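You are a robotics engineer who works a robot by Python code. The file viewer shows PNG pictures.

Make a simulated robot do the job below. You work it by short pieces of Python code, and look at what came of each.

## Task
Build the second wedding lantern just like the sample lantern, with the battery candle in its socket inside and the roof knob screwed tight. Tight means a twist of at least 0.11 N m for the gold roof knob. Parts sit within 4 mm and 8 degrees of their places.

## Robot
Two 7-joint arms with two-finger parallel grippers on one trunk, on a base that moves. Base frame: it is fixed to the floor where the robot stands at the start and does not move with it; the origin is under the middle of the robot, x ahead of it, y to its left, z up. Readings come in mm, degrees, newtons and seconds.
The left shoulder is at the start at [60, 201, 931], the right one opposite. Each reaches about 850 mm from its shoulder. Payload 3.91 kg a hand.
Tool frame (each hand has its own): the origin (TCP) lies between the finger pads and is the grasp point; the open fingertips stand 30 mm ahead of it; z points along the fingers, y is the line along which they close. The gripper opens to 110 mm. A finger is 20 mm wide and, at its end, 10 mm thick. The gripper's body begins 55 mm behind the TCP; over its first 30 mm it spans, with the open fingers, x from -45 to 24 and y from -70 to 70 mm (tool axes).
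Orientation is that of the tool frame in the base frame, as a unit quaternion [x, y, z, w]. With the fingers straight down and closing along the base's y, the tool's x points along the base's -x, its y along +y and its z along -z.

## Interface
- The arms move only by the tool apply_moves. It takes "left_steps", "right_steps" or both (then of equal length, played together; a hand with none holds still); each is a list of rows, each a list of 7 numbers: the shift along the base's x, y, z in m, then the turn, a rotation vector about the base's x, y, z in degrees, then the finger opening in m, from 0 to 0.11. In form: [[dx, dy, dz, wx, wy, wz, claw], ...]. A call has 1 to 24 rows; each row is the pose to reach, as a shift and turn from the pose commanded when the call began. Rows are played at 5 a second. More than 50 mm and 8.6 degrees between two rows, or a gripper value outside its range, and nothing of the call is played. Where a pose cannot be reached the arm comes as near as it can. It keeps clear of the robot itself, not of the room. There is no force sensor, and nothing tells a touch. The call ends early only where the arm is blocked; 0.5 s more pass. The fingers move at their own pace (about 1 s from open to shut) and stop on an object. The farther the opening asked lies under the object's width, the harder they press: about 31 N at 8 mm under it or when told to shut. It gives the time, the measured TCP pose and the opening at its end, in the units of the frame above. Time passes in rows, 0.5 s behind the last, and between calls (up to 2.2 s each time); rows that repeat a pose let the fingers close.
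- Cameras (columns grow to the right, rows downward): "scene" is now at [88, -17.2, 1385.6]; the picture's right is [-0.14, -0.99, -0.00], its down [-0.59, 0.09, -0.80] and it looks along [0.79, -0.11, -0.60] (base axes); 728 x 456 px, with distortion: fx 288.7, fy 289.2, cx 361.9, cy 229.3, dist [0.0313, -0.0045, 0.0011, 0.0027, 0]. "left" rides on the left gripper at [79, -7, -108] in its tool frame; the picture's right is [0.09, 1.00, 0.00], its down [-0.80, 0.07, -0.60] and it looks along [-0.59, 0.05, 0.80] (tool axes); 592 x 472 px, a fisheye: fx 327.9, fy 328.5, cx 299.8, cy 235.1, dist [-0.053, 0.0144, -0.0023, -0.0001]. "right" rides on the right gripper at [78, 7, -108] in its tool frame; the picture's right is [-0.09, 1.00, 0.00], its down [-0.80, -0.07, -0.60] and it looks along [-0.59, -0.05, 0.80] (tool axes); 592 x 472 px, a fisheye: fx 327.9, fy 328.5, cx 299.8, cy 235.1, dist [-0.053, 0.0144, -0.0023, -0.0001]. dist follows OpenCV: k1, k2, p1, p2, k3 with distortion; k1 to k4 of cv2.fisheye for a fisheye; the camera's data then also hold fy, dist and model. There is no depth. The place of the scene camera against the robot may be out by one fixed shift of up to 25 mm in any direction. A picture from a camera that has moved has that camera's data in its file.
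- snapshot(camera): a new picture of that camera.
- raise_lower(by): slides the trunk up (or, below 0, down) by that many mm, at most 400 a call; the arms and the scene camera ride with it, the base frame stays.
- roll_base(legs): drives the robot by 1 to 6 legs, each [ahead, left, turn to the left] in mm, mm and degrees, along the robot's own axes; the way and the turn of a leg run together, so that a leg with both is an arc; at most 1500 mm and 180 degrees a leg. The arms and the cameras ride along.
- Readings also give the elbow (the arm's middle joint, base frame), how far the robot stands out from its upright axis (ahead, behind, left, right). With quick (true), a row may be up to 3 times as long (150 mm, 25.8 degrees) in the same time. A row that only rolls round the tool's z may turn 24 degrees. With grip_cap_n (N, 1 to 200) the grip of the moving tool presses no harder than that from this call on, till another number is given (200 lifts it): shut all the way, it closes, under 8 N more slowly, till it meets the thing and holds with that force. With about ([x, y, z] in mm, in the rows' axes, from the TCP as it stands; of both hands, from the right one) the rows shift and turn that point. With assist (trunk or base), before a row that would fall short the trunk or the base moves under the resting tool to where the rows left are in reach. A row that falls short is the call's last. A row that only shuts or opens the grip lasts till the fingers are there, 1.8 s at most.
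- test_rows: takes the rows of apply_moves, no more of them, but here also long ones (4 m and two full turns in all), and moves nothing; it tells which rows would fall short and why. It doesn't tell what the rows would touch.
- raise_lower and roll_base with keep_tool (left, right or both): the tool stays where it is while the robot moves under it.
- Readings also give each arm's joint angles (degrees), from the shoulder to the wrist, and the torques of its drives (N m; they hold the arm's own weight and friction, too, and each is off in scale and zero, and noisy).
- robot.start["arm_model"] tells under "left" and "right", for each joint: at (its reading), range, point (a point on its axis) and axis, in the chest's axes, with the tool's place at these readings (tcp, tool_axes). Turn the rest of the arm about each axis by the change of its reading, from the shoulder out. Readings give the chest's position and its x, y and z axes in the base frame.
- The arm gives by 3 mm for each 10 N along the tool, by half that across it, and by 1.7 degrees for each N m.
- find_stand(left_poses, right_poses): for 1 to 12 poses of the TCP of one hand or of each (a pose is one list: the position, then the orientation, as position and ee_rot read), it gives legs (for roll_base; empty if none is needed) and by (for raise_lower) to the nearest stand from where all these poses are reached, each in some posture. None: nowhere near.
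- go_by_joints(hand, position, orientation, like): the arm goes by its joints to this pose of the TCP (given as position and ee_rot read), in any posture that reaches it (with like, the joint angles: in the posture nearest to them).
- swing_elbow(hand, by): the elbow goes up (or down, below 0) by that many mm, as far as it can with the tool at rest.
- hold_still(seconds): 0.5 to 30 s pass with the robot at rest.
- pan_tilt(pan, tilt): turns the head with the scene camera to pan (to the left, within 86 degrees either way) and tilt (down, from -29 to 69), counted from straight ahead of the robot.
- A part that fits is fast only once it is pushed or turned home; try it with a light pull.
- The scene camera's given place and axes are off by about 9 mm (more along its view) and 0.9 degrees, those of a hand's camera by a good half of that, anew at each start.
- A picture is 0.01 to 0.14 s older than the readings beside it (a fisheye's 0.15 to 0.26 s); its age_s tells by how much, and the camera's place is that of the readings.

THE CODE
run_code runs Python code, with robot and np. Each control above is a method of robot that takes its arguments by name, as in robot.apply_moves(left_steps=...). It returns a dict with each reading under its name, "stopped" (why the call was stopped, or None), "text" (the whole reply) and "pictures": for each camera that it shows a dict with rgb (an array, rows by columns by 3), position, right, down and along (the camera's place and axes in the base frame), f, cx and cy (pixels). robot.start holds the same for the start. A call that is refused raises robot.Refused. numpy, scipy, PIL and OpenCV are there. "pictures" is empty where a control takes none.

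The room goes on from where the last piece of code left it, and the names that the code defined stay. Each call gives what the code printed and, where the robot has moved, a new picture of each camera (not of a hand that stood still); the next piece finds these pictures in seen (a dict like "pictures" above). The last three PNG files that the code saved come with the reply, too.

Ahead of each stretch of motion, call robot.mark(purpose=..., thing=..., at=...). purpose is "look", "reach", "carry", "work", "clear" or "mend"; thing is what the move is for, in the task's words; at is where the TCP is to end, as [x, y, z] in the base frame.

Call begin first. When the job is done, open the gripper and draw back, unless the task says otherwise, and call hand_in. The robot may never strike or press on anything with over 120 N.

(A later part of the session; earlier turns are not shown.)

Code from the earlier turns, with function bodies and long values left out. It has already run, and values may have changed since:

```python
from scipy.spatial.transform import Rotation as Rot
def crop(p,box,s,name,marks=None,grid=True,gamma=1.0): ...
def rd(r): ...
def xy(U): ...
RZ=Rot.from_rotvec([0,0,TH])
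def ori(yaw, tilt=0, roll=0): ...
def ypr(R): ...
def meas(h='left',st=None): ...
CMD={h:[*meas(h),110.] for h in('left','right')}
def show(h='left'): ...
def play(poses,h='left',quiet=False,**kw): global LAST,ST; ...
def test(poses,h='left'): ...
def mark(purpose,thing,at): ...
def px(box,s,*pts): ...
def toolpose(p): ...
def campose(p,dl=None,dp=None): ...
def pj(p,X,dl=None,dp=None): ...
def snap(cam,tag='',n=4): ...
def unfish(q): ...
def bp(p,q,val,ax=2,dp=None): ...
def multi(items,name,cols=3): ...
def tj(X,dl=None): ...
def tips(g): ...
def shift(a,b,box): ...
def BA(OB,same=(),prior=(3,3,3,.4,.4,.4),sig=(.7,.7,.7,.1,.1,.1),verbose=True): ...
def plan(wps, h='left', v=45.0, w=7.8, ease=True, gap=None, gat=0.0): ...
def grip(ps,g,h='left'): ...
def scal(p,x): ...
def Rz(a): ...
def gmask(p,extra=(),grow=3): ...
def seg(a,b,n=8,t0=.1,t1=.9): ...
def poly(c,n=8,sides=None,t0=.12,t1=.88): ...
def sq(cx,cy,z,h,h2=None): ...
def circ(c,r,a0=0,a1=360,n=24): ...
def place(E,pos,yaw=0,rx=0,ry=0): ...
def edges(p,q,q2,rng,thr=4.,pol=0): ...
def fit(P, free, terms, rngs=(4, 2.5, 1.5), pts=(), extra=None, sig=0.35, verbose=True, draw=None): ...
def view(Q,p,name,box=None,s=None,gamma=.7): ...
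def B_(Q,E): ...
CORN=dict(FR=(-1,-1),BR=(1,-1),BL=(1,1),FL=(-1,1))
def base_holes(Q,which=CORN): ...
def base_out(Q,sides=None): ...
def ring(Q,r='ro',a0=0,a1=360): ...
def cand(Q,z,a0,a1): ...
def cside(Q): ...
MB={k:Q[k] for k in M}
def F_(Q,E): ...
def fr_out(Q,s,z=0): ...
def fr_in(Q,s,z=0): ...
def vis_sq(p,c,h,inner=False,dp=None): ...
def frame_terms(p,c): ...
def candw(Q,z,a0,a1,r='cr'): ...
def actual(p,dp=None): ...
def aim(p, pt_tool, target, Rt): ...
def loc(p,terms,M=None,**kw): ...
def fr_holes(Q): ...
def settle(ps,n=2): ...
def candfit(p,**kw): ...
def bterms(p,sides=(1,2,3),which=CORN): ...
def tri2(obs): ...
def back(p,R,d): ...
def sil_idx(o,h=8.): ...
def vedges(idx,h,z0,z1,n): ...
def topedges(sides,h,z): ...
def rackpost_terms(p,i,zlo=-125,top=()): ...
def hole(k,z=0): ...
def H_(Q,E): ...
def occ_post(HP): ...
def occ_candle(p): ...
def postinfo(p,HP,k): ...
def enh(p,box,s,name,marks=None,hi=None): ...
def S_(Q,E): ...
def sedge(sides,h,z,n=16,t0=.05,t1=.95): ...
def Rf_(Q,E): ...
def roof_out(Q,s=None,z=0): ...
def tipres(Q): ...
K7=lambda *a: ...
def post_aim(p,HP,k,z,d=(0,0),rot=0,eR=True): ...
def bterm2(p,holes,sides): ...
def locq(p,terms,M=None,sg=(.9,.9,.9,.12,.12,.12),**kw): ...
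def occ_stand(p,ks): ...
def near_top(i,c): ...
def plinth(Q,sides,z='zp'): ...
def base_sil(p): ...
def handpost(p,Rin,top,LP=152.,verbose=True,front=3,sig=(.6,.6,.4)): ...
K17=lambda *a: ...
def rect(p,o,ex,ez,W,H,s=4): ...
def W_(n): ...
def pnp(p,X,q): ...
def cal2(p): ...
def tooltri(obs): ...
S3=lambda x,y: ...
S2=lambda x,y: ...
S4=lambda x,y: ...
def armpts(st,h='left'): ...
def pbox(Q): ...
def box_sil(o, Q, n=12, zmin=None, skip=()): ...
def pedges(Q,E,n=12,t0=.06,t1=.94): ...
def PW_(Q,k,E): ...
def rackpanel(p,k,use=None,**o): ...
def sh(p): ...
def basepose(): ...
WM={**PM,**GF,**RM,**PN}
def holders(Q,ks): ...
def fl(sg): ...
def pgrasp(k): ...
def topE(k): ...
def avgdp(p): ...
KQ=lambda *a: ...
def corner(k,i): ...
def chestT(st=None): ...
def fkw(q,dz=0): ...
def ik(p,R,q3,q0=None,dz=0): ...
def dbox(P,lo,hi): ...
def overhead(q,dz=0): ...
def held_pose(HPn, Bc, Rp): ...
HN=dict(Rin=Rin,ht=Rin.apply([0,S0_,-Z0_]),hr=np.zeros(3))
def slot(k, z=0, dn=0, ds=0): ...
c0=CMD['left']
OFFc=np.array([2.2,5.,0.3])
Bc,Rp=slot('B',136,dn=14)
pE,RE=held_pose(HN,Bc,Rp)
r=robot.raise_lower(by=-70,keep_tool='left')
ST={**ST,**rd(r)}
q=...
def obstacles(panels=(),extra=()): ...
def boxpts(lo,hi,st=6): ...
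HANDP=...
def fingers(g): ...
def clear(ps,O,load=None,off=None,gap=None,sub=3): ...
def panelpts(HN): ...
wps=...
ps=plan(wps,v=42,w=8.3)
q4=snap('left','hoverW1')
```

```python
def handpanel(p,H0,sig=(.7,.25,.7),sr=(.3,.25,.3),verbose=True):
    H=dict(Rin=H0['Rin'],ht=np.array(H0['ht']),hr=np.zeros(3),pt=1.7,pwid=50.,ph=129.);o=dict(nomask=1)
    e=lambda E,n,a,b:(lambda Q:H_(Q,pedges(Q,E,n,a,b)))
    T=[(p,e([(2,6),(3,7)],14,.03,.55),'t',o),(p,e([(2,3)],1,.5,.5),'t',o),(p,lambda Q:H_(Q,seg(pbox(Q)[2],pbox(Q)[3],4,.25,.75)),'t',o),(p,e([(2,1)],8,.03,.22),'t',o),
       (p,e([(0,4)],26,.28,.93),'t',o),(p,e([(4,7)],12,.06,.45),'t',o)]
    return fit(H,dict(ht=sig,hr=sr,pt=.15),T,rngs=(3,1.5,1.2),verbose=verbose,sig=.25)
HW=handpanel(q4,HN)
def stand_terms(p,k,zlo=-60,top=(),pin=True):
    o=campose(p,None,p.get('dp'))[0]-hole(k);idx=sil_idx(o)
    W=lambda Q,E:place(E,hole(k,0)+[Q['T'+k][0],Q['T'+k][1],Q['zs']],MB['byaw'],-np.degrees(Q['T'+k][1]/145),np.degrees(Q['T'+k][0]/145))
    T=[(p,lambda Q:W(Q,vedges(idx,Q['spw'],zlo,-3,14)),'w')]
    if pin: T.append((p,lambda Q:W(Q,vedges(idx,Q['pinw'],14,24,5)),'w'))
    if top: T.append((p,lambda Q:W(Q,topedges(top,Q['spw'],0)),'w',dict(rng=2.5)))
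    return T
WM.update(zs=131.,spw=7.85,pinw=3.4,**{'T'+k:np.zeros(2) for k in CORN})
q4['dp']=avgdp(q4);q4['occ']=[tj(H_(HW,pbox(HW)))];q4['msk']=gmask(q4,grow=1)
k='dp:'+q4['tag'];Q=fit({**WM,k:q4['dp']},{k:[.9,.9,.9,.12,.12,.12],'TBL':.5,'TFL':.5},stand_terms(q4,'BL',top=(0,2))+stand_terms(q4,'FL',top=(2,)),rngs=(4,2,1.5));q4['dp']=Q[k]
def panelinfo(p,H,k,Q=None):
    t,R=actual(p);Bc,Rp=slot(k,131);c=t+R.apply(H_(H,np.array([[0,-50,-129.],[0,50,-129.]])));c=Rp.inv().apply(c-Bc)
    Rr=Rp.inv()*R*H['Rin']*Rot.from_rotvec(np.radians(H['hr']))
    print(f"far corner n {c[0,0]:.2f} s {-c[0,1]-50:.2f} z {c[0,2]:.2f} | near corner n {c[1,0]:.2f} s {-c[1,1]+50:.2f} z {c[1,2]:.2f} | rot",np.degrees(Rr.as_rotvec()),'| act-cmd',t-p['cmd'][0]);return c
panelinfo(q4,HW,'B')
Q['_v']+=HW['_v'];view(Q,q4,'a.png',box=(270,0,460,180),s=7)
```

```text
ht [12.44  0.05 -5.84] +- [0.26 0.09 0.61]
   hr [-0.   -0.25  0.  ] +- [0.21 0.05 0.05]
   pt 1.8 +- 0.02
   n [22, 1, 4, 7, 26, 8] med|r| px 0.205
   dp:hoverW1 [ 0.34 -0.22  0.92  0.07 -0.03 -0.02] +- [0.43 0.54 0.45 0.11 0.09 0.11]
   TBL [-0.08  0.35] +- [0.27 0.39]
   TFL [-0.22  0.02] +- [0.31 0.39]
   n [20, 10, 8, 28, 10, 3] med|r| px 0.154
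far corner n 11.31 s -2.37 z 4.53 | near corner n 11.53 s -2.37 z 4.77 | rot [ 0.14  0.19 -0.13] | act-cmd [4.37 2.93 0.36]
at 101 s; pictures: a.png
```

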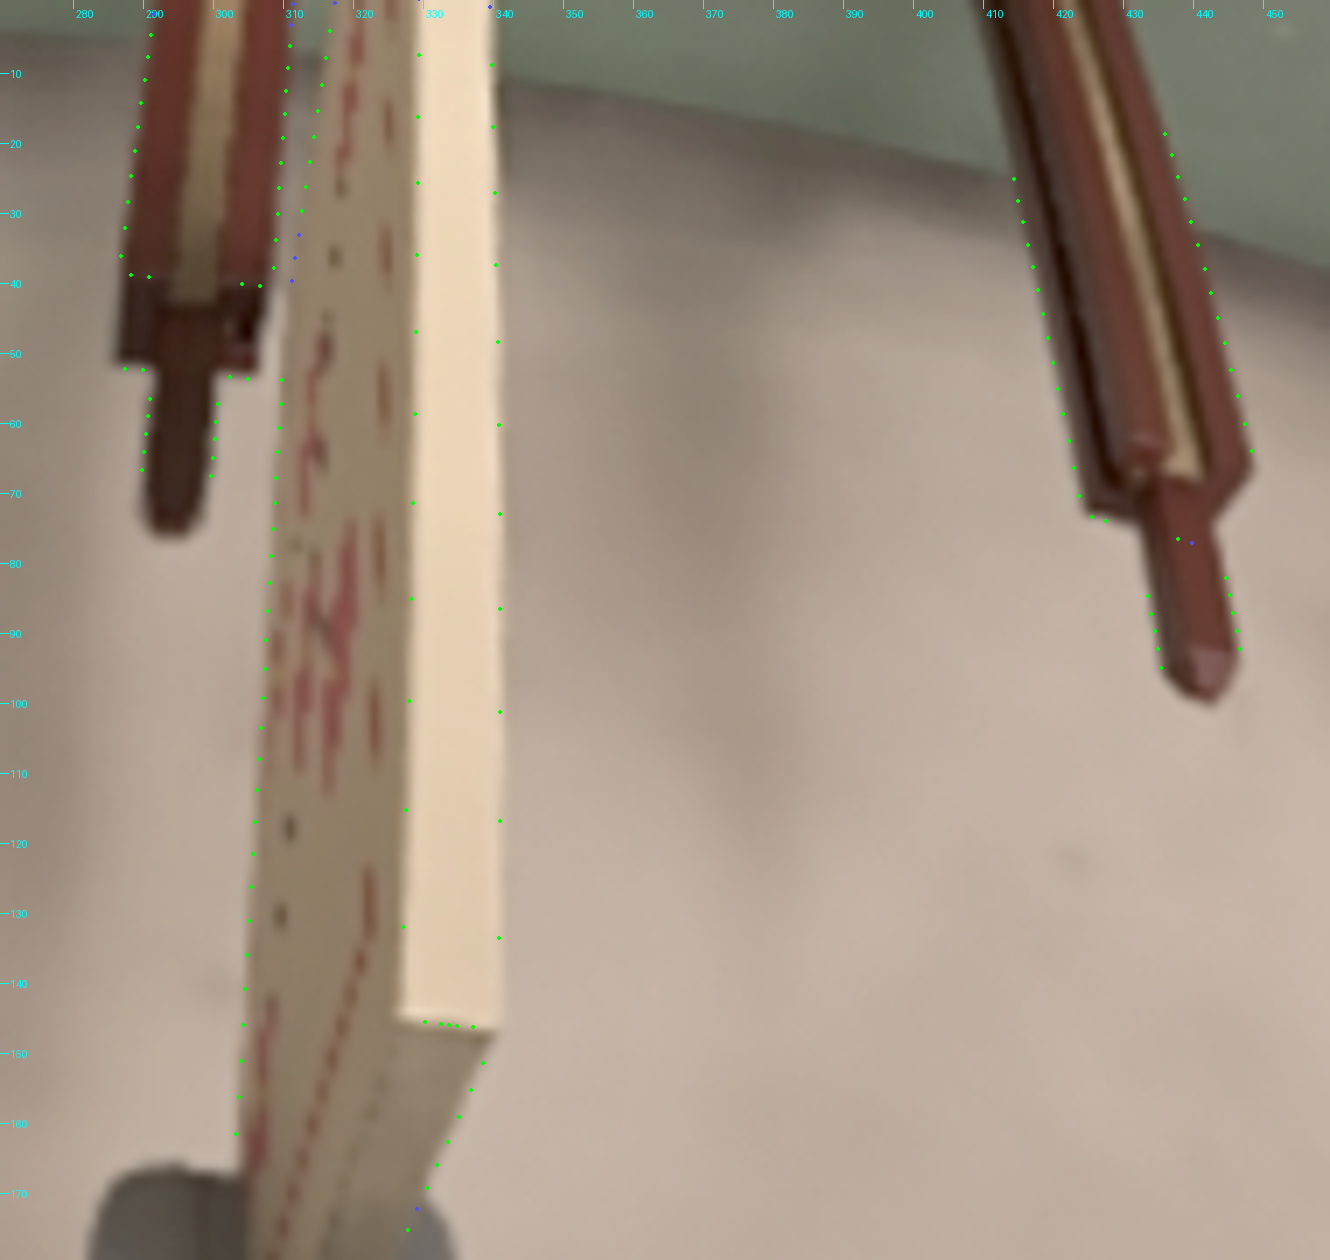

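```python
def pan_aim(p,H,k,zf,n=0,s=0,pitch=0,yaw=0):
    # far bottom corner at height zf over the post shoulders; pitch>0 raises the near corner; yaw swings the near corner about the far one
    Bc,Rp=slot(k,131+zf,n,s+50);Rq=Rp*Rz(yaw)*Rot.from_euler('x',pitch,degrees=True)
    Rt=Rq*(H['Rin']*Rot.from_rotvec(np.radians(H['hr']))).inv()
    return aim(p,H_(H,np.array([0,-50,-129.])),Bc,Rt)
mark('work','white panel',pan_aim(q4,HW,'B',-126)[0])
play(settle([(*pan_aim(q4,HW,'B',*a),0.) for a in((4,10,0,.5),(3.5,6,0,1),(3,2.5,0,1.3),(2.5,0,0,1.5))]))
def look_panel(tag,H0,k,far,other,tops):
    p=snap('left',tag);H=handpanel(p,H0,sig=(.5,.2,.5),sr=(.5,.2,.2),verbose=False)
    p['dp']=avgdp(p);p['occ']=[tj(H_(H,pbox(H)))];p['msk']=gmask(p,grow=1);kk='dp:'+tag
    Q=fit({**WM,kk:p['dp']},{kk:[.9,.9,.9,.12,.12,.12],'T'+far:.4,'T'+other:.4},stand_terms(p,far,top=tops)+stand_terms(p,other),rngs=(3,2,1.5),verbose=False);p['dp']=Q[kk]
    print('   posts',Q['T'+far],Q['T'+other],'in hand',H['ht'],H['hr']);panelinfo(p,H,k);Q['_v']+=H['_v'];return p,H,Q
q5,H5,Q=look_panel('alignW1',HW,'B','BL','FL',(0,2))
crop(q5,(290,5,345,90),13,'a.png',gamma=.6,marks=np.r_[pj(q5,place([[-2.3,-8,0],[2.3,-8,0]],hole('BL',131),MB['byaw']),None,q5['dp']),tj(H_(H5,pbox(H5)[[4,5]]))])
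```

```text
t=102.1 tcp [1137.46  534.12 1058.2 ] ypr [89.52 42.57 -0.05] gap 2.8 | meas-cmd [ 1.94  4.85 -1.29] [-0.08 -0.25  0.27]
   q [60.0, 47.0, -54.8, 24.3, 1.3, 77.1, 64.8] tq [-2.33, -20.62, -2.22, -4.33, -0.75, -0.43, 0.1] elbow [ 861.04  260.02 1175.9 ] chest z 1030.8 stopped None
   posts [-0.11  0.06] [-0.25  0.1 ] in hand [12.65  0.1  -5.73] [ 0.29 -0.14  0.03]
far corner n 0.60 s 0.39 z 1.19 | near corner n -0.15 s 0.44 z 4.30 | rot [ 1.78 -0.04  0.43] | act-cmd [ 4.18  4.05 -0.49]
at 102 s; pictures: scene, left, a.png
```

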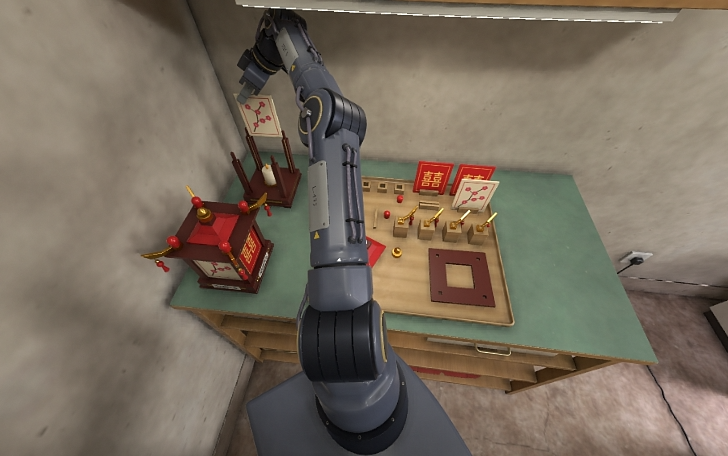

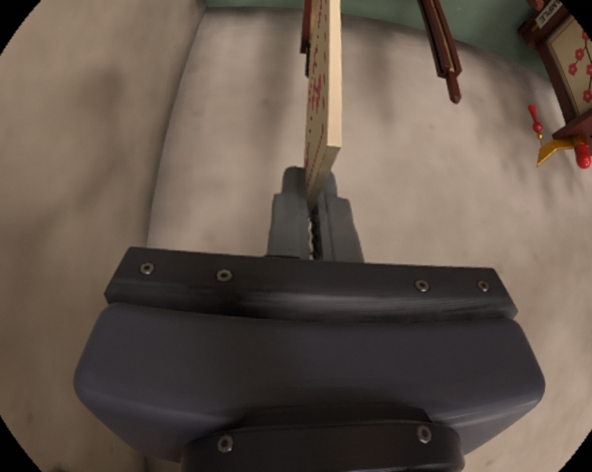

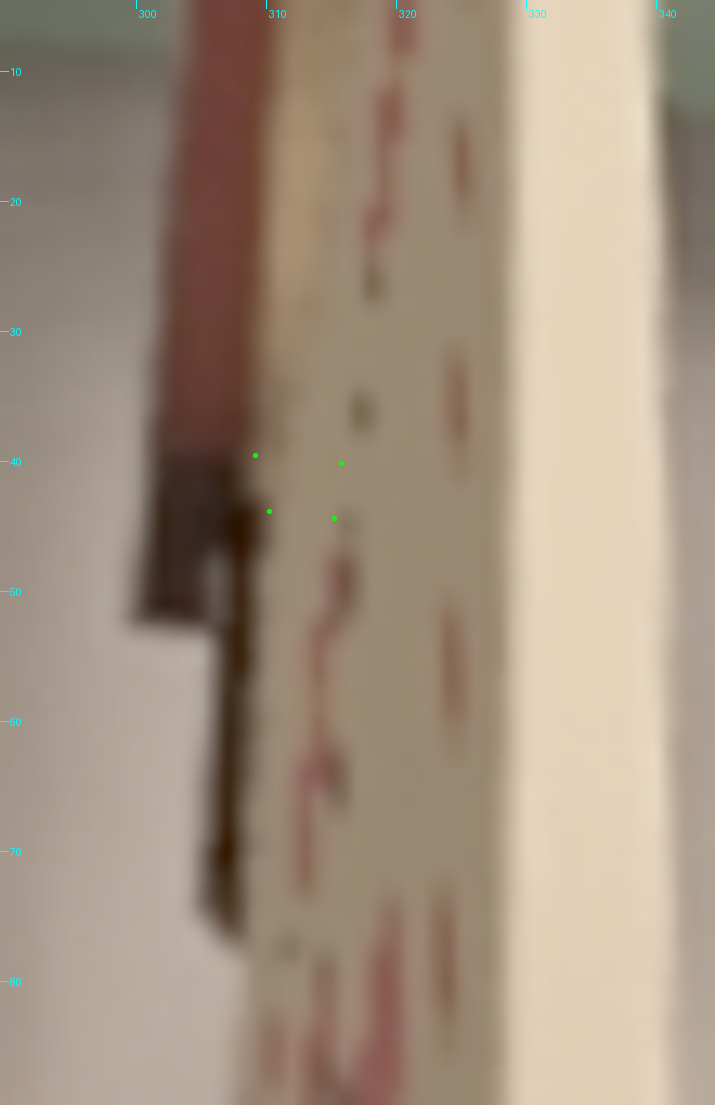

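```python
H5['hr']=HW['hr'];H5['ht']=HW['ht']
play(settle([(*pan_aim(q5,H5,'B',*a),0.) for a in((1.5,.1,-.3,1.5),(-1.5,.1,-.3,1.5),(-2.5,.1,.2,.8),(-3.5,.1,.2,0),(-6,.1,.2,0))]))
q6,H6,Q=look_panel('startW1',HW,'B','BL','FL',(0,2))
crop(q6,(290,5,345,90),11,'a.png',gamma=.6)
```

```text
t=103.6 tcp [1138.95  529.84 1051.  ] ypr [88.96 44.08 -0.2 ] gap 2.8 | meas-cmd [3.4  5.   0.07] [-0.05 -0.24  0.12]
   q [56.4, 46.3, -56.3, 30.1, -0.6, 72.8, 66.2] tq [-1.85, -19.99, -2.48, -5.4, -0.68, -0.27, 0.02] elbow [ 859.4   241.84 1182.3 ] chest z 1030.8 stopped None
   posts [-0.    0.01] [-0.21  0.13] in hand [13.14  0.09 -5.7 ] [ 0.9  -0.    0.06]
far corner n 0.10 s -3.04 z -7.78 | near corner n 0.26 s -3.03 z -6.13 | rot [ 0.95  0.2  -0.09] | act-cmd [ 3.72  3.36 -0.89]
at 104 s; pictures: scene, left, a.png
```

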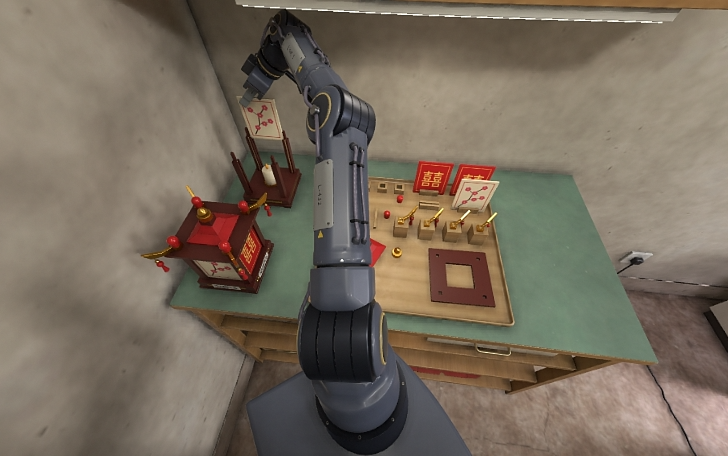

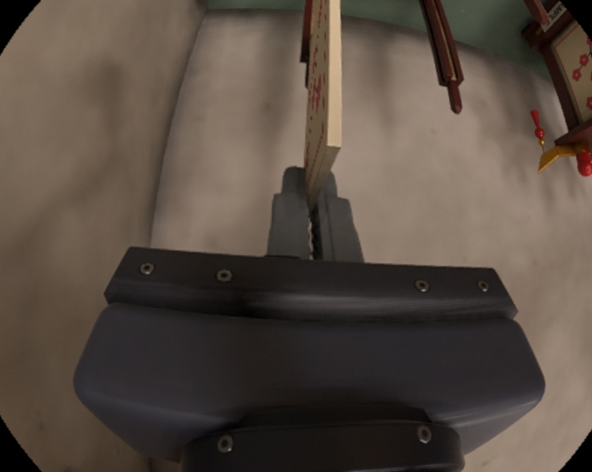

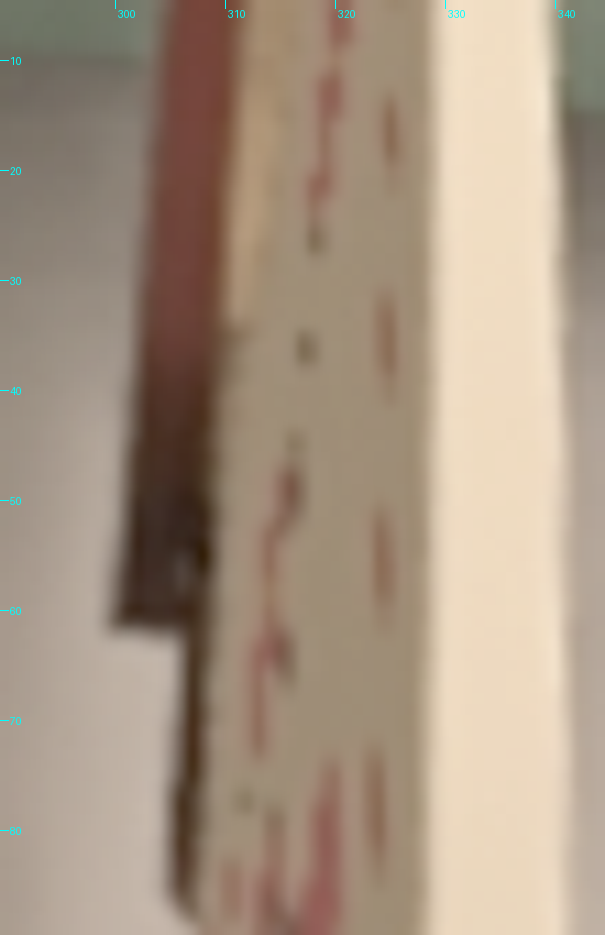

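```python
def slip(a,b): return shift(a,b,(312,40,345,155))
print('slip',slip(q4,q6));panelinfo(q6,H5,'B')
play([(*pan_aim(q5,H5,'B',z,.1,.7,0),0.) for z in(-14,-26,-40,-50)])
err=meas()[0]-CMD['left'][0]
if err[2]<2.5:
    play(settle([(*pan_aim(q5,H5,'B',z,.1,.7,0),0.) for z in(-66,-84,-102,-116,-124,-127)]))
q7=snap('left','downW1');print('slip',slip(q4,q7))
```

```text
slip [-0.06 -0.06]
far corner n 0.57 s -0.59 z -6.42 | near corner n 0.83 s -0.58 z -6.36 | rot [ 0.04 -0.05 -0.15] | act-cmd [ 3.72  3.36 -0.89]
t=104.8 tcp [1138.79  531.1  1007.5 ] ypr [89.01 44.   -0.32] gap 2.8 | meas-cmd [3.24 5.76 0.57] [-0.13 -0.36  0.18]
   q [54.8, 48.3, -56.5, 36.1, -1.1, 66.6, 68.9] tq [-1.67, -19.38, -2.76, -4.85, -0.62, -0.35, -0.02] elbow [ 866.5   236.48 1172.6 ] chest z 1030.8 stopped None
t=106.5 tcp [1137.48  530.36  930.1 ] ypr [88.96 44.08 -0.2 ] gap 2.8 | meas-cmd [1.93 5.02 0.17] [-0.05 -0.24  0.12]
   q [54.4, 53.7, -56.0, 41.9, -0.9, 58.2, 73.6] tq [-2.0, -20.46, -3.36, -4.25, -0.65, -0.22, -0.01] elbow [ 876.05  225.3  1144.3 ] chest z 1030.8 stopped None
Traceback (most recent call last):
  File "code86", line 8, in <module>
    q7=snap('left','downW1');print('slip',slip(q4,q7))
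                                          ~~~~^^^^^^^
  File "code86", line 2, in slip
    def slip(a,b): return shift(a,b,(312,40,345,155))
                          ~~~~~^^^^^^^^^^^^^^^^^^^^^^
  File "code20", line 9, in shift
    W=np.eye(2,3,dtype=np.float32);cv2.findTransformECC(A,B,W,cv2.MOTION_TRANSLATION,(3,100,1e-6),None,1);return W[:,2]
                                   ~~~~~~~~~~~~~~~~~~~~^^^^^^^^^^^^^^^^^^^^^^^^^^^^^^^^^^^^^^^^^^^^^^^^^^
cv2.error: OpenCV(4.12.0) /io/opencv/modules/video/src/ecc.cpp:574: error: (-7:Iterations do not converge) NaN encountered. in function 'findTransformECC'
at 107 s; pictures: scene, left
```

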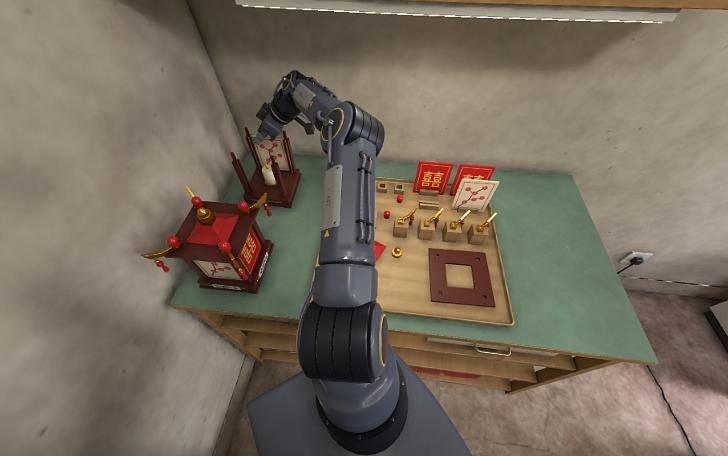

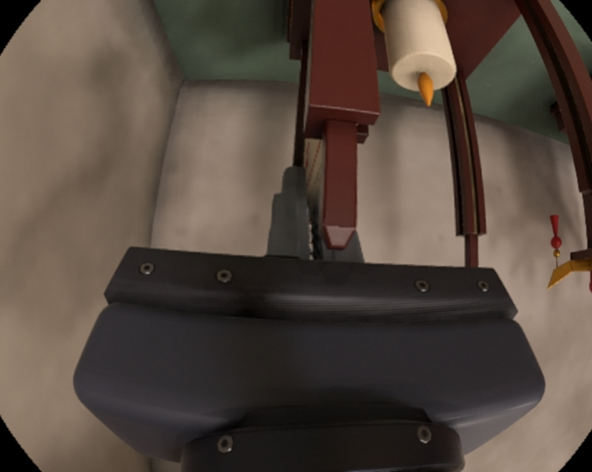

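```python
c0=CMD['left'];OFFc=np.array([2.8,4.8,0.])
mark('clear','white panel',back(c0[0],c0[1],70))
play([(c0[0],c0[1],24.)],quiet=True)
WM['R1']=np.array([1114.3,8.,-1.,.6]);WM['R2']=np.array([1113.,-112.,-.7,.6])
g,Rg,Rp=pgrasp('R1')
pre=(back(g,Rg,72)+[26,0,0]-OFFc,Rz(-7)*Rg)
wps=[(back(c0[0],c0[1],45)+[0,0,10],c0[1]),((1125,420,1005),ori(70,44)),((1115,255,1000),ori(0,44)),((1132,115,975),ori(-65,44)),pre]
ps=plan(wps,v=42,w=8.3);test(ps)
def lpanel(k):
    Bc,Rp=slot(k);c=Bc+Rp.apply([[-2,-50,0],[2,50,129]]);return (c.min(0),c.max(0))
clear(ps,obstacles(['W2','R1','R2'],[lpanel('B')]),gap=24)
```

```text
25 rows: left hand would fall short: row 13 (row 13: joint 4 at its end (1 is at the shoulder); short by 11.0 mm and 173.0 degrees; another posture of the arm reaches the last pose; with assist the robot looks for a place from which the rows are in reach)
clearance {'hand': (8.6, 'row', 0, 'obst', 3), 'fingers': (8.0, 'row', 0, 'obst', 28)}
at 107 s; pictures: scene, left
```

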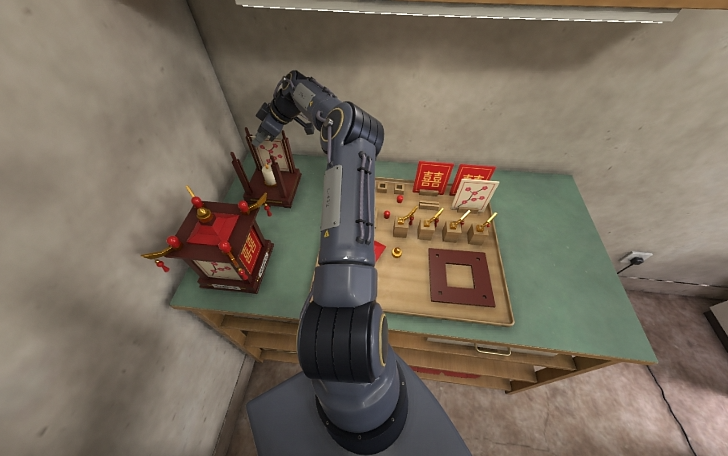

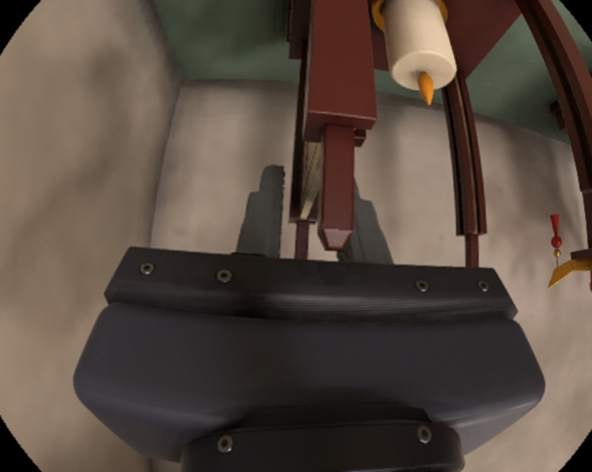

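```python
def torows(poses,h='left'):
    p0,R0_,_=CMD[h];out=[];prev=np.zeros(3)
    for p,R,g in poses:
        r=np.degrees((RZ*R*R0_.inv()*RZ.inv()).as_rotvec());n=np.linalg.norm(r)
        if n>1e-6: r=min((r,r-360*r/n),key=lambda x:np.linalg.norm(x-prev))
        prev=r;out.append([*map(float,xy(p-p0)/1000),*map(float,r),float(np.clip(g,0,110))/1000])
    return out
pre=(back(g,Rg,72)+[40,0,0]-OFFc,Rz(1.5)*Rg)
wps=[(back(c0[0],c0[1],40)+[0,0,10],Rz(-2)*c0[1]),((1125,430,1005),ori(68,44)),((1115,255,1000),ori(0,44)),((1135,120,975),ori(-60,44)),pre]
ps=plan(wps,v=48,w=8.4);r=test(ps);clear(ps,obstacles(['W2','R1','R2'],[lpanel('B')]),gap=24)
if 'every row' in r['text']:
    mark('reach','red panel',g)
    play(settle(ps))
    q8=snap('left','preR1')
    crop(q8,(170,0,350,220),5.5,'a.png',gamma=.7)
```

```text
24 rows: every row is in reach
clearance {'hand': (8.7, 'row', 0, 'obst', 3), 'fingers': (7.9, 'row', 0, 'obst', 28)}
t=113.0 tcp [1154.43   44.2   949.3 ] ypr [-89.25  43.99  -0.86] gap 23.8 | meas-cmd [ 1.7   4.   -0.15] [0.01 0.26 0.25]
   q [65.5, 49.2, 37.0, 45.5, 2.4, 70.0, -84.6] tq [-2.73, -20.36, 4.48, -3.72, 0.71, -0.16, 0.04] elbow [ 858.76  279.43 1162.2 ] chest z 1030.8 stopped None
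at 113 s; pictures: scene, left, a.png
```

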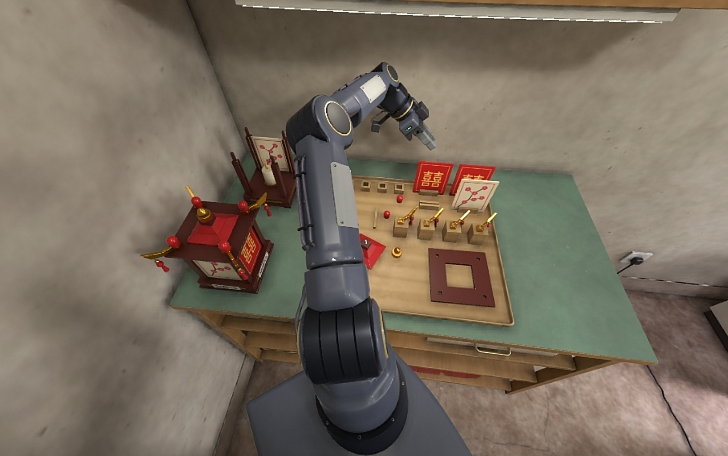

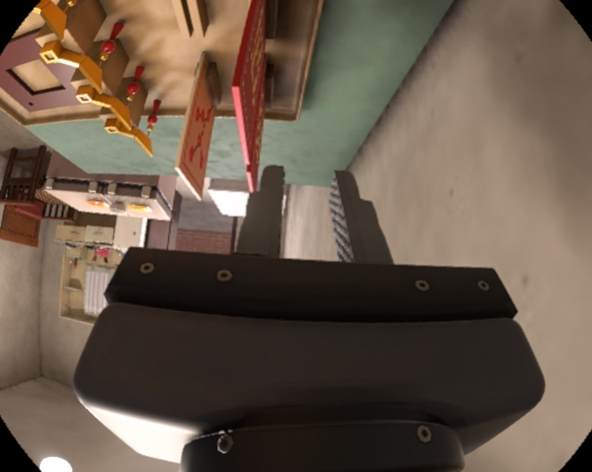

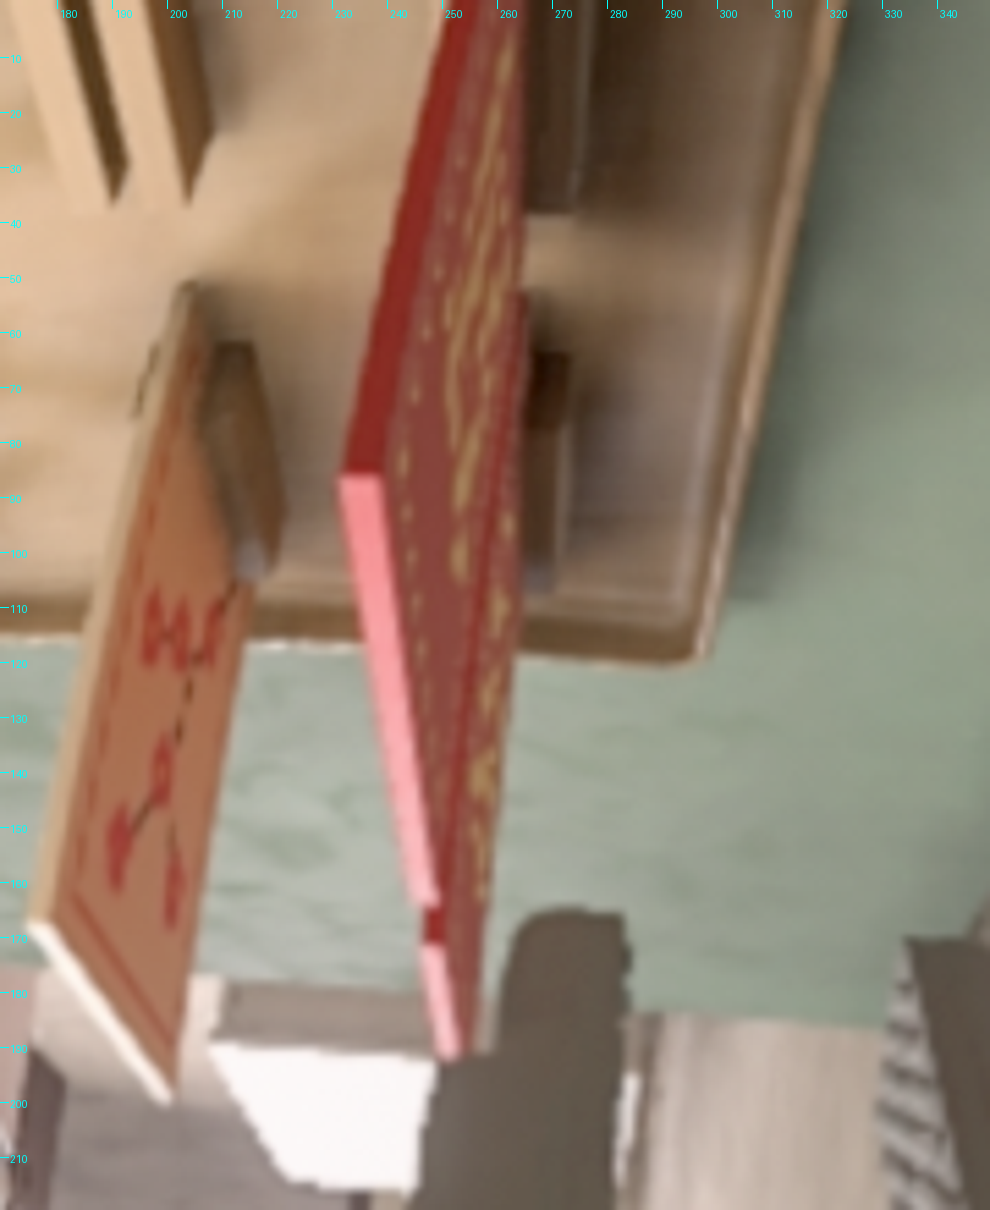

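```python
WM['pt']=1.78
q8['dp']=avgdp(q8)
def rackfit(p,k,box,s,c3,c2,c0,c1,extra=()):
    pp=[(p,corner(k,i),'w',px(box,s,c)[0],.35) for i,c in((3,c3),(2,c2),(0,c0),(1,c1))]+list(extra)
    Q=fit(WM,{k:[3,3,1,1.],'ptop':2},[(p,lambda Q:PW_(Q,k,pedges(Q,[(3,7)],10,.04,.6)),'w',dict(rng=2)),(p,lambda Q:PW_(Q,k,pedges(Q,[(3,0),(2,1)],10,.05,.9)),'w',dict(rng=1.5))],pts=pp,rngs=(.01,2,1.5))
    print([np.round(pj(p,fn(Q),None,p['dp'])-q,1).tolist() for _,fn,_,q,_ in pp]);WM[k]=Q[k];WM['ptop']=Q['ptop'];return Q
Q=rackfit(q8,'R1',(170,0),5.5,(338,476),(379,475),(413,907),(440,907))
g,Rg,Rp=pgrasp('R1')
w=aim(q8,np.zeros(3),g,Rg)
ps=plan([(back(w[0],w[1],50)+[2,0,0],w[1]),w],v=25);clear(ps,obstacles(['W2','R1','R2']),gap=24,off=actual(q8)[0]-q8['cmd'][0])
```

```text
R1 [1115.63    8.81   -0.66    0.58] +- [0.17 0.85 0.09 0.19]
   ptop 894.24 +- 0.52
   n [7, 20] med|r| px 0.249
[[0.0, 0.0], [0.2, 0.4], [-0.1, -0.4], [-0.3, -0.1]]
clearance {'hand': (27.2, 'row', 4, 'obst', 26), 'fingers': (8.2, 'row', 2, 'obst', 26)}
at 113 s; pictures: none, as the robot has not moved
```

```python
play(grip(ps,0),grip_cap_n=40)
OFFc=np.array([3.5,4.,0.]);c0=CMD['left']
Bc,Rp=slot('L',136,dn=-12);pE,RE=held_pose(HN,Bc,Rp);print(pE)
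wps=[(c0[0]+[0,0,30],c0[1]),((1108,110,985),ori(-62,44)),((1095,290,1070),ori(-18,44)),((1093,420,1100),ori(-2,44)),((1094,515,1098),RE),(pE-OFFc,RE)]
ps=plan(wps,v=45,w=8.3);r=test(ps);clear(ps[2:],obstacles(['W2','R2'],[lpanel('B')]),panelpts(HN),gap=3)
def ohpath(ps,q3s=(-40,0,40)):
    out=[]
    for q3 in q3s:
        q=np.array(ST['left_joint angles']);m=999
        for p_,R_,_ in ps[::2]+ps[-1:]:
            q,e=ik(p_+OFFc,R_,q3,q);m=min(m,overhead(q)[0])
        out.append(int(m))
    print('overhead',out)
ohpath(ps)
```

```text
t=115.1 tcp [1114.89   -4.13  898.8 ] ypr [-90.59  43.94  -0.86] gap 3.0 | meas-cmd [1.47 4.85 0.4 ] [0.04 0.51 0.2 ]
   q [64.8, 49.1, 36.9, 59.6, 2.6, 56.7, -85.5] tq [-3.57, -18.55, 5.02, -4.68, 0.66, -0.26, 0.0] elbow [ 861.36  275.13 1157.8 ] chest z 1030.8 stopped None
[1098.27  559.33 1060.99]
17 rows: every row is in reach
clearance {'hand': (59.1, 'row', 14, 'obst', 21), 'fingers': (48.0, 'row', 0, 'obst', 26), 'load': (5.0, 'row', 14, 'obst', 4)}
overhead [74, 74, 74]
at 115 s; pictures: scene, left
```

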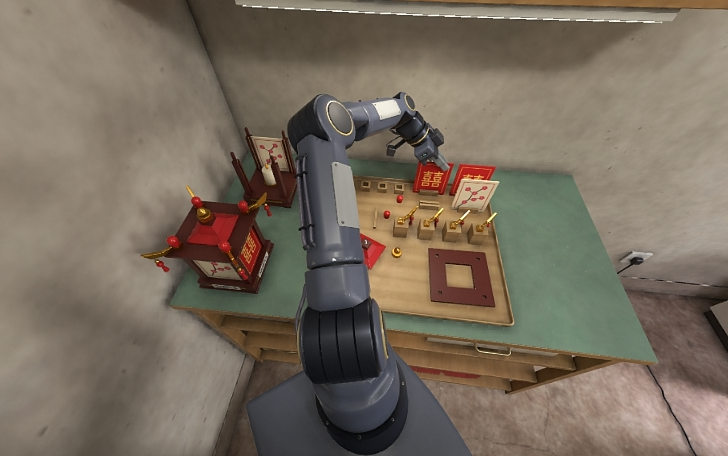

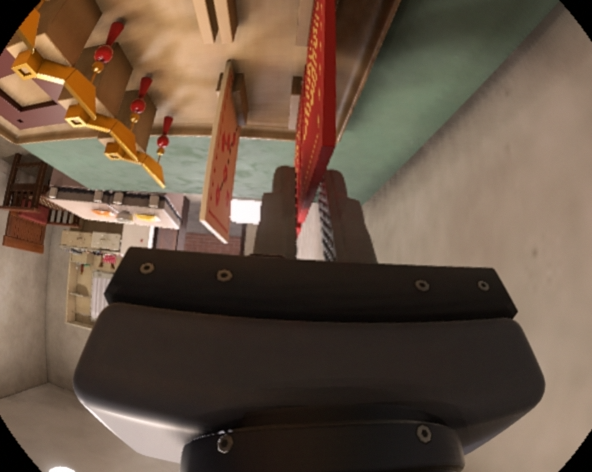

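```python
Bc,Rp=slot('L',137,dn=15);pE,RE=held_pose(HN,Bc,Rp)
wps=[(c0[0]+[0,0,30],c0[1]),((1108,110,985),ori(-62,44)),((1095,290,1070),ori(-18,44)),((1093,420,1100),ori(-2,44)),((1094,540,1101),RE),(pE-OFFc+[0,-1,30],RE),(pE-OFFc,RE)]
ps=plan(wps,v=45,w=8.3);r=test(ps);clear(ps[2:],obstacles(['W2','R2'],[lpanel('B')]),panelpts(HN),gap=3);print([np.round(p[0]).tolist() for p in ps[-6:]])
```

```text
19 rows: every row is in reach
clearance {'hand': (32.1, 'row', 16, 'obst', 21), 'fingers': (45.6, 'row', 0, 'obst', 26), 'load': (6.2, 'row', 15, 'obst', 7)}
[[1093.0, 443.0, 1100.0], [1093.0, 486.0, 1101.0], [1094.0, 529.0, 1101.0], [1095.0, 576.0, 1096.0], [1095.0, 582.0, 1076.0], [1095.0, 582.0, 1062.0]]
at 115 s; pictures: scene
```

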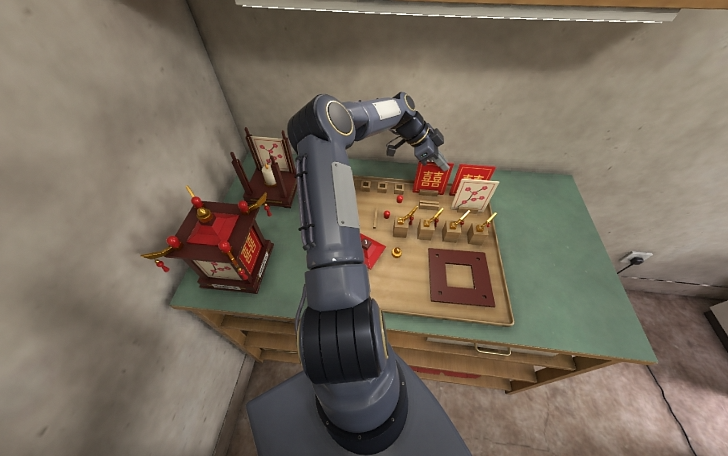

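```python
wps=[(c0[0]+[0,0,30],c0[1]),((1108,110,985),ori(-62,44)),((1095,290,1070),ori(-18,44)),((1093,420,1101),ori(-2,44)),((1094,555,1105),RE)]
ps=plan(wps,v=45,w=8.3,ease=False)+[(pE-OFFc+[0,a,b],RE,0.) for a,b in((-5,42),(0,32),(0,14),(0,3),(0,0))]
clear(ps[2:],obstacles(['W2','R2'],[lpanel('B')]),panelpts(HN),gap=3)
mark('carry','red panel',pE-[0,0,133])
play(settle(ps))
q9=snap('left','hoverR1');HW=handpanel(q9,HN)
def loc_panel(p,H,k,far,other,tops):
    p['dp']=avgdp(p);p['occ']=[tj(H_(H,pbox(H)))];p['msk']=gmask(p,grow=1);kk='dp:'+p['tag']
    Q=fit({**WM,kk:p['dp']},{kk:[.9,.9,.9,.12,.12,.12],'T'+far:.4,'T'+other:.4},stand_terms(p,far,top=tops)+stand_terms(p,other),rngs=(3.5,2,1.5),verbose=False);p['dp']=Q[kk]
    print('   posts',Q['T'+far],Q['T'+other],'dp',p['dp']);panelinfo(p,H,k);return Q
Q=loc_panel(q9,HW,'L','BL','BR',(1,3))
Q['_v']+=HW['_v'];view(Q,q9,'a.png',box=(140,0,350,180),s=6.5)
```

```text
clearance {'hand': (32.1, 'row', 18, 'obst', 21), 'fingers': (51.9, 'row', 0, 'obst', 26), 'load': (7.6, 'row', 18, 'obst', 6)}
t=120.6 tcp [1097.84  587.46 1061.3 ] ypr [-1.09 43.94 -0.12] gap 2.6 | meas-cmd [ 2.65  5.13 -0.69] [-0.12  0.07 -0.2 ]
   q [112.6, 28.0, 19.2, 52.7, 30.2, 51.3, -58.1] tq [0.51, -17.67, 0.98, -7.07, 0.5, -0.36, 0.05] elbow [ 722.8   388.41 1263.4 ] chest z 1031.0 stopped None
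   ht [12.93 -0.04 -5.96] +- [0.25 0.09 0.61]
   hr [ 0.44 -0.02  0.42] +- [0.19 0.04 0.05]
   pt 1.67 +- 0.02
   n [22, 1, 4, 8, 22, 10] med|r| px 0.179
   posts [-0.26 -0.31] [-0.2  -0.13] dp [-0.22  0.5   0.99 -0.1   0.15 -0.15]
far corner n 16.10 s -4.47 z 5.29 | near corner n 15.84 s -4.46 z 6.49 | rot [0.69 0.15 0.15] | act-cmd [1.08 5.34 0.51]
at 121 s; pictures: scene, left, a.png
```

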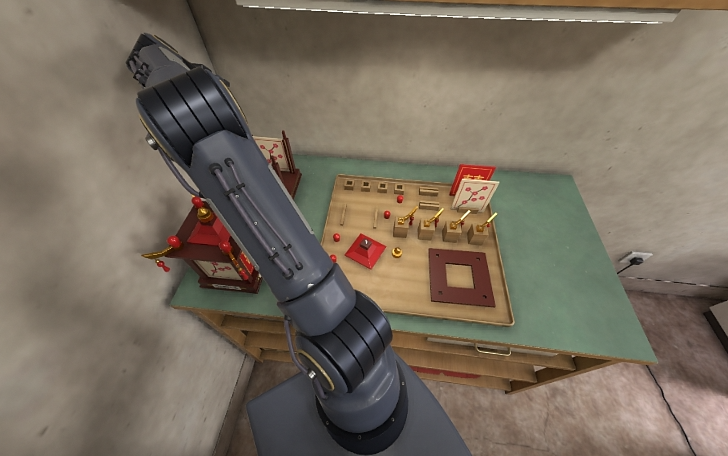

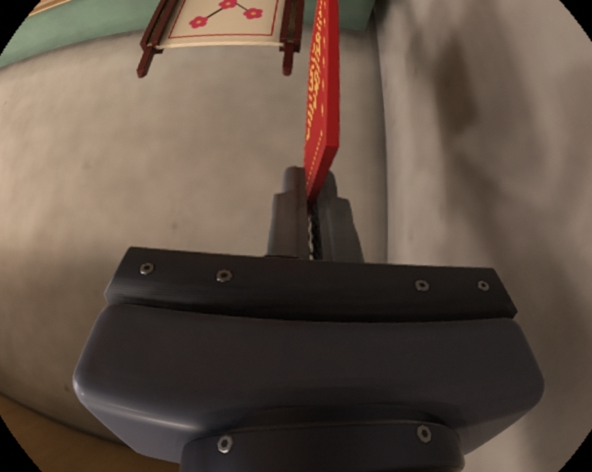

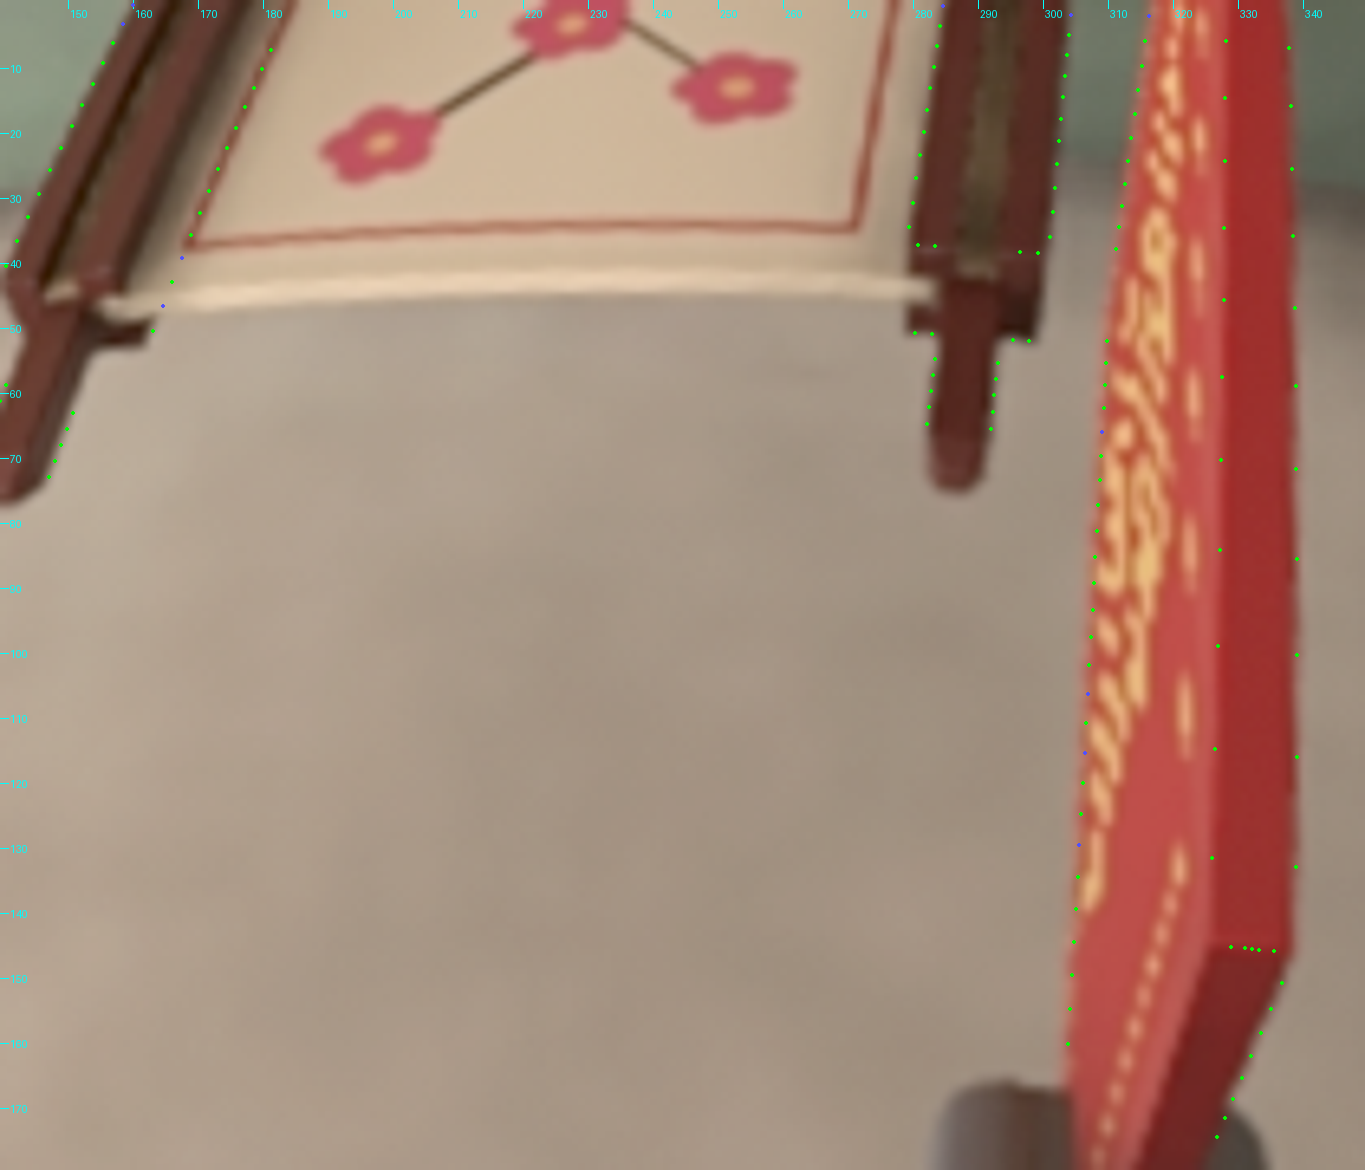

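```python
def stand_terms(p,k,zlo=-60,top=(),pin=True,only=None):
    o=campose(p,None,p.get('dp'))[0]-hole(k);idx=sil_idx(o);idb=idx if only is None else [i for i in idx if i in only]
    W=lambda Q,E:place(E,hole(k,0)+[Q['T'+k][0],Q['T'+k][1],Q['zs']],MB['byaw'],-np.degrees(Q['T'+k][1]/145),np.degrees(Q['T'+k][0]/145))
    T=[(p,lambda Q:W(Q,vedges(idb,Q['spw'],zlo,-3,14)),'w')] if len(idb) else []
    if pin: T.append((p,lambda Q:W(Q,vedges(idx,Q['pinw'],14,24,5)),'w'))
    if top: T.append((p,lambda Q:W(Q,topedges(top,Q['spw'],0)),'w',dict(rng=2.5)))
    return T
def loc_panel(p,H,k,far,other,tops,only=None):
    p['dp']=avgdp(p);p['occ']=[tj(H_(H,pbox(H)))];p['msk']=gmask(p,grow=1);kk='dp:'+p['tag']
    Q=fit({**WM,kk:p['dp']},{kk:[.9,.9,.9,.12,.12,.12],'T'+far:.4,'T'+other:.4},stand_terms(p,far,top=tops)+stand_terms(p,other,only=only),rngs=(3.5,2,1.5),verbose=False);p['dp']=Q[kk]
    print('   posts',Q['T'+far],Q['T'+other],'dp',p['dp']);panelinfo(p,H,k);return Q
HW=handpanel(q9,HN,sig=(.4,.25,.4),sr=(.08,.25,.3))
Q=loc_panel(q9,HW,'L','BL','BR',(1,3),only=[0])
mark('work','red panel',pan_aim(q9,HW,'L',-126)[0])
play(settle([(*pan_aim(q9,HW,'L',*a),0.) for a in((4.5,13,0,.5),(4,8,0,1),(3.5,3,0,1.3),(3,-.3,0,1.5))]))
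q10=snap('left','alignR1');Q=loc_panel(q10,HW,'L','BL','BR',(1,3),only=[0]);print('slip',slip(q9,q10))
crop(q10,(290,5,345,90),11,'a.png',gamma=.6,marks=np.r_[pj(q10,place([[-8,-2.3,0],[-8,2.3,0]],hole('BL',131)+np.r_[Q['TBL'],0],MB['byaw']),None,q10['dp']),tj(H_(HW,pbox(HW)[[4,5]]))])
```

```text
ht [12.62 -0.08 -6.01] +- [0.15 0.06 0.36]
   hr [ 0.04 -0.07  0.34] +- [0.08 0.04 0.04]
   pt 1.68 +- 0.02
   n [22, 1, 4, 8, 23, 11] med|r| px 0.162
   posts [-0.21 -0.11] [ 0.09 -0.09] dp [-0.26  0.53  0.86 -0.04  0.08 -0.1 ]
far corner n 16.30 s -3.25 z 5.79 | near corner n 16.08 s -3.25 z 6.18 | rot [0.22 0.04 0.12] | act-cmd [1.03 5.36 0.39]
t=121.9 tcp [1103.83  570.26 1059.1 ] ypr [-0.81 42.75 -0.  ] gap 2.6 | meas-cmd [ 2.66  4.65 -0.87] [-0.04 -0.03  0.2 ]
   q [110.1, 26.8, 18.1, 54.4, 28.3, 50.3, -55.6] tq [0.68, -17.96, 1.84, -6.34, 0.69, -0.13, 0.03] elbow [ 722.41  377.37 1266.6 ] chest z 1031.0 stopped None
   posts [0.05 0.38] [-0.94 -1.9 ] dp [ 2.11  0.8  -0.32 -0.31  0.05  0.1 ]
far corner n -1.06 s 3.32 z 1.87 | near corner n -1.85 s 3.35 z 4.24 | rot [1.36 0.23 0.46] | act-cmd [ 4.    4.82 -0.83]
slip [0.05 1.18]
at 122 s; pictures: scene, left, a.png
```

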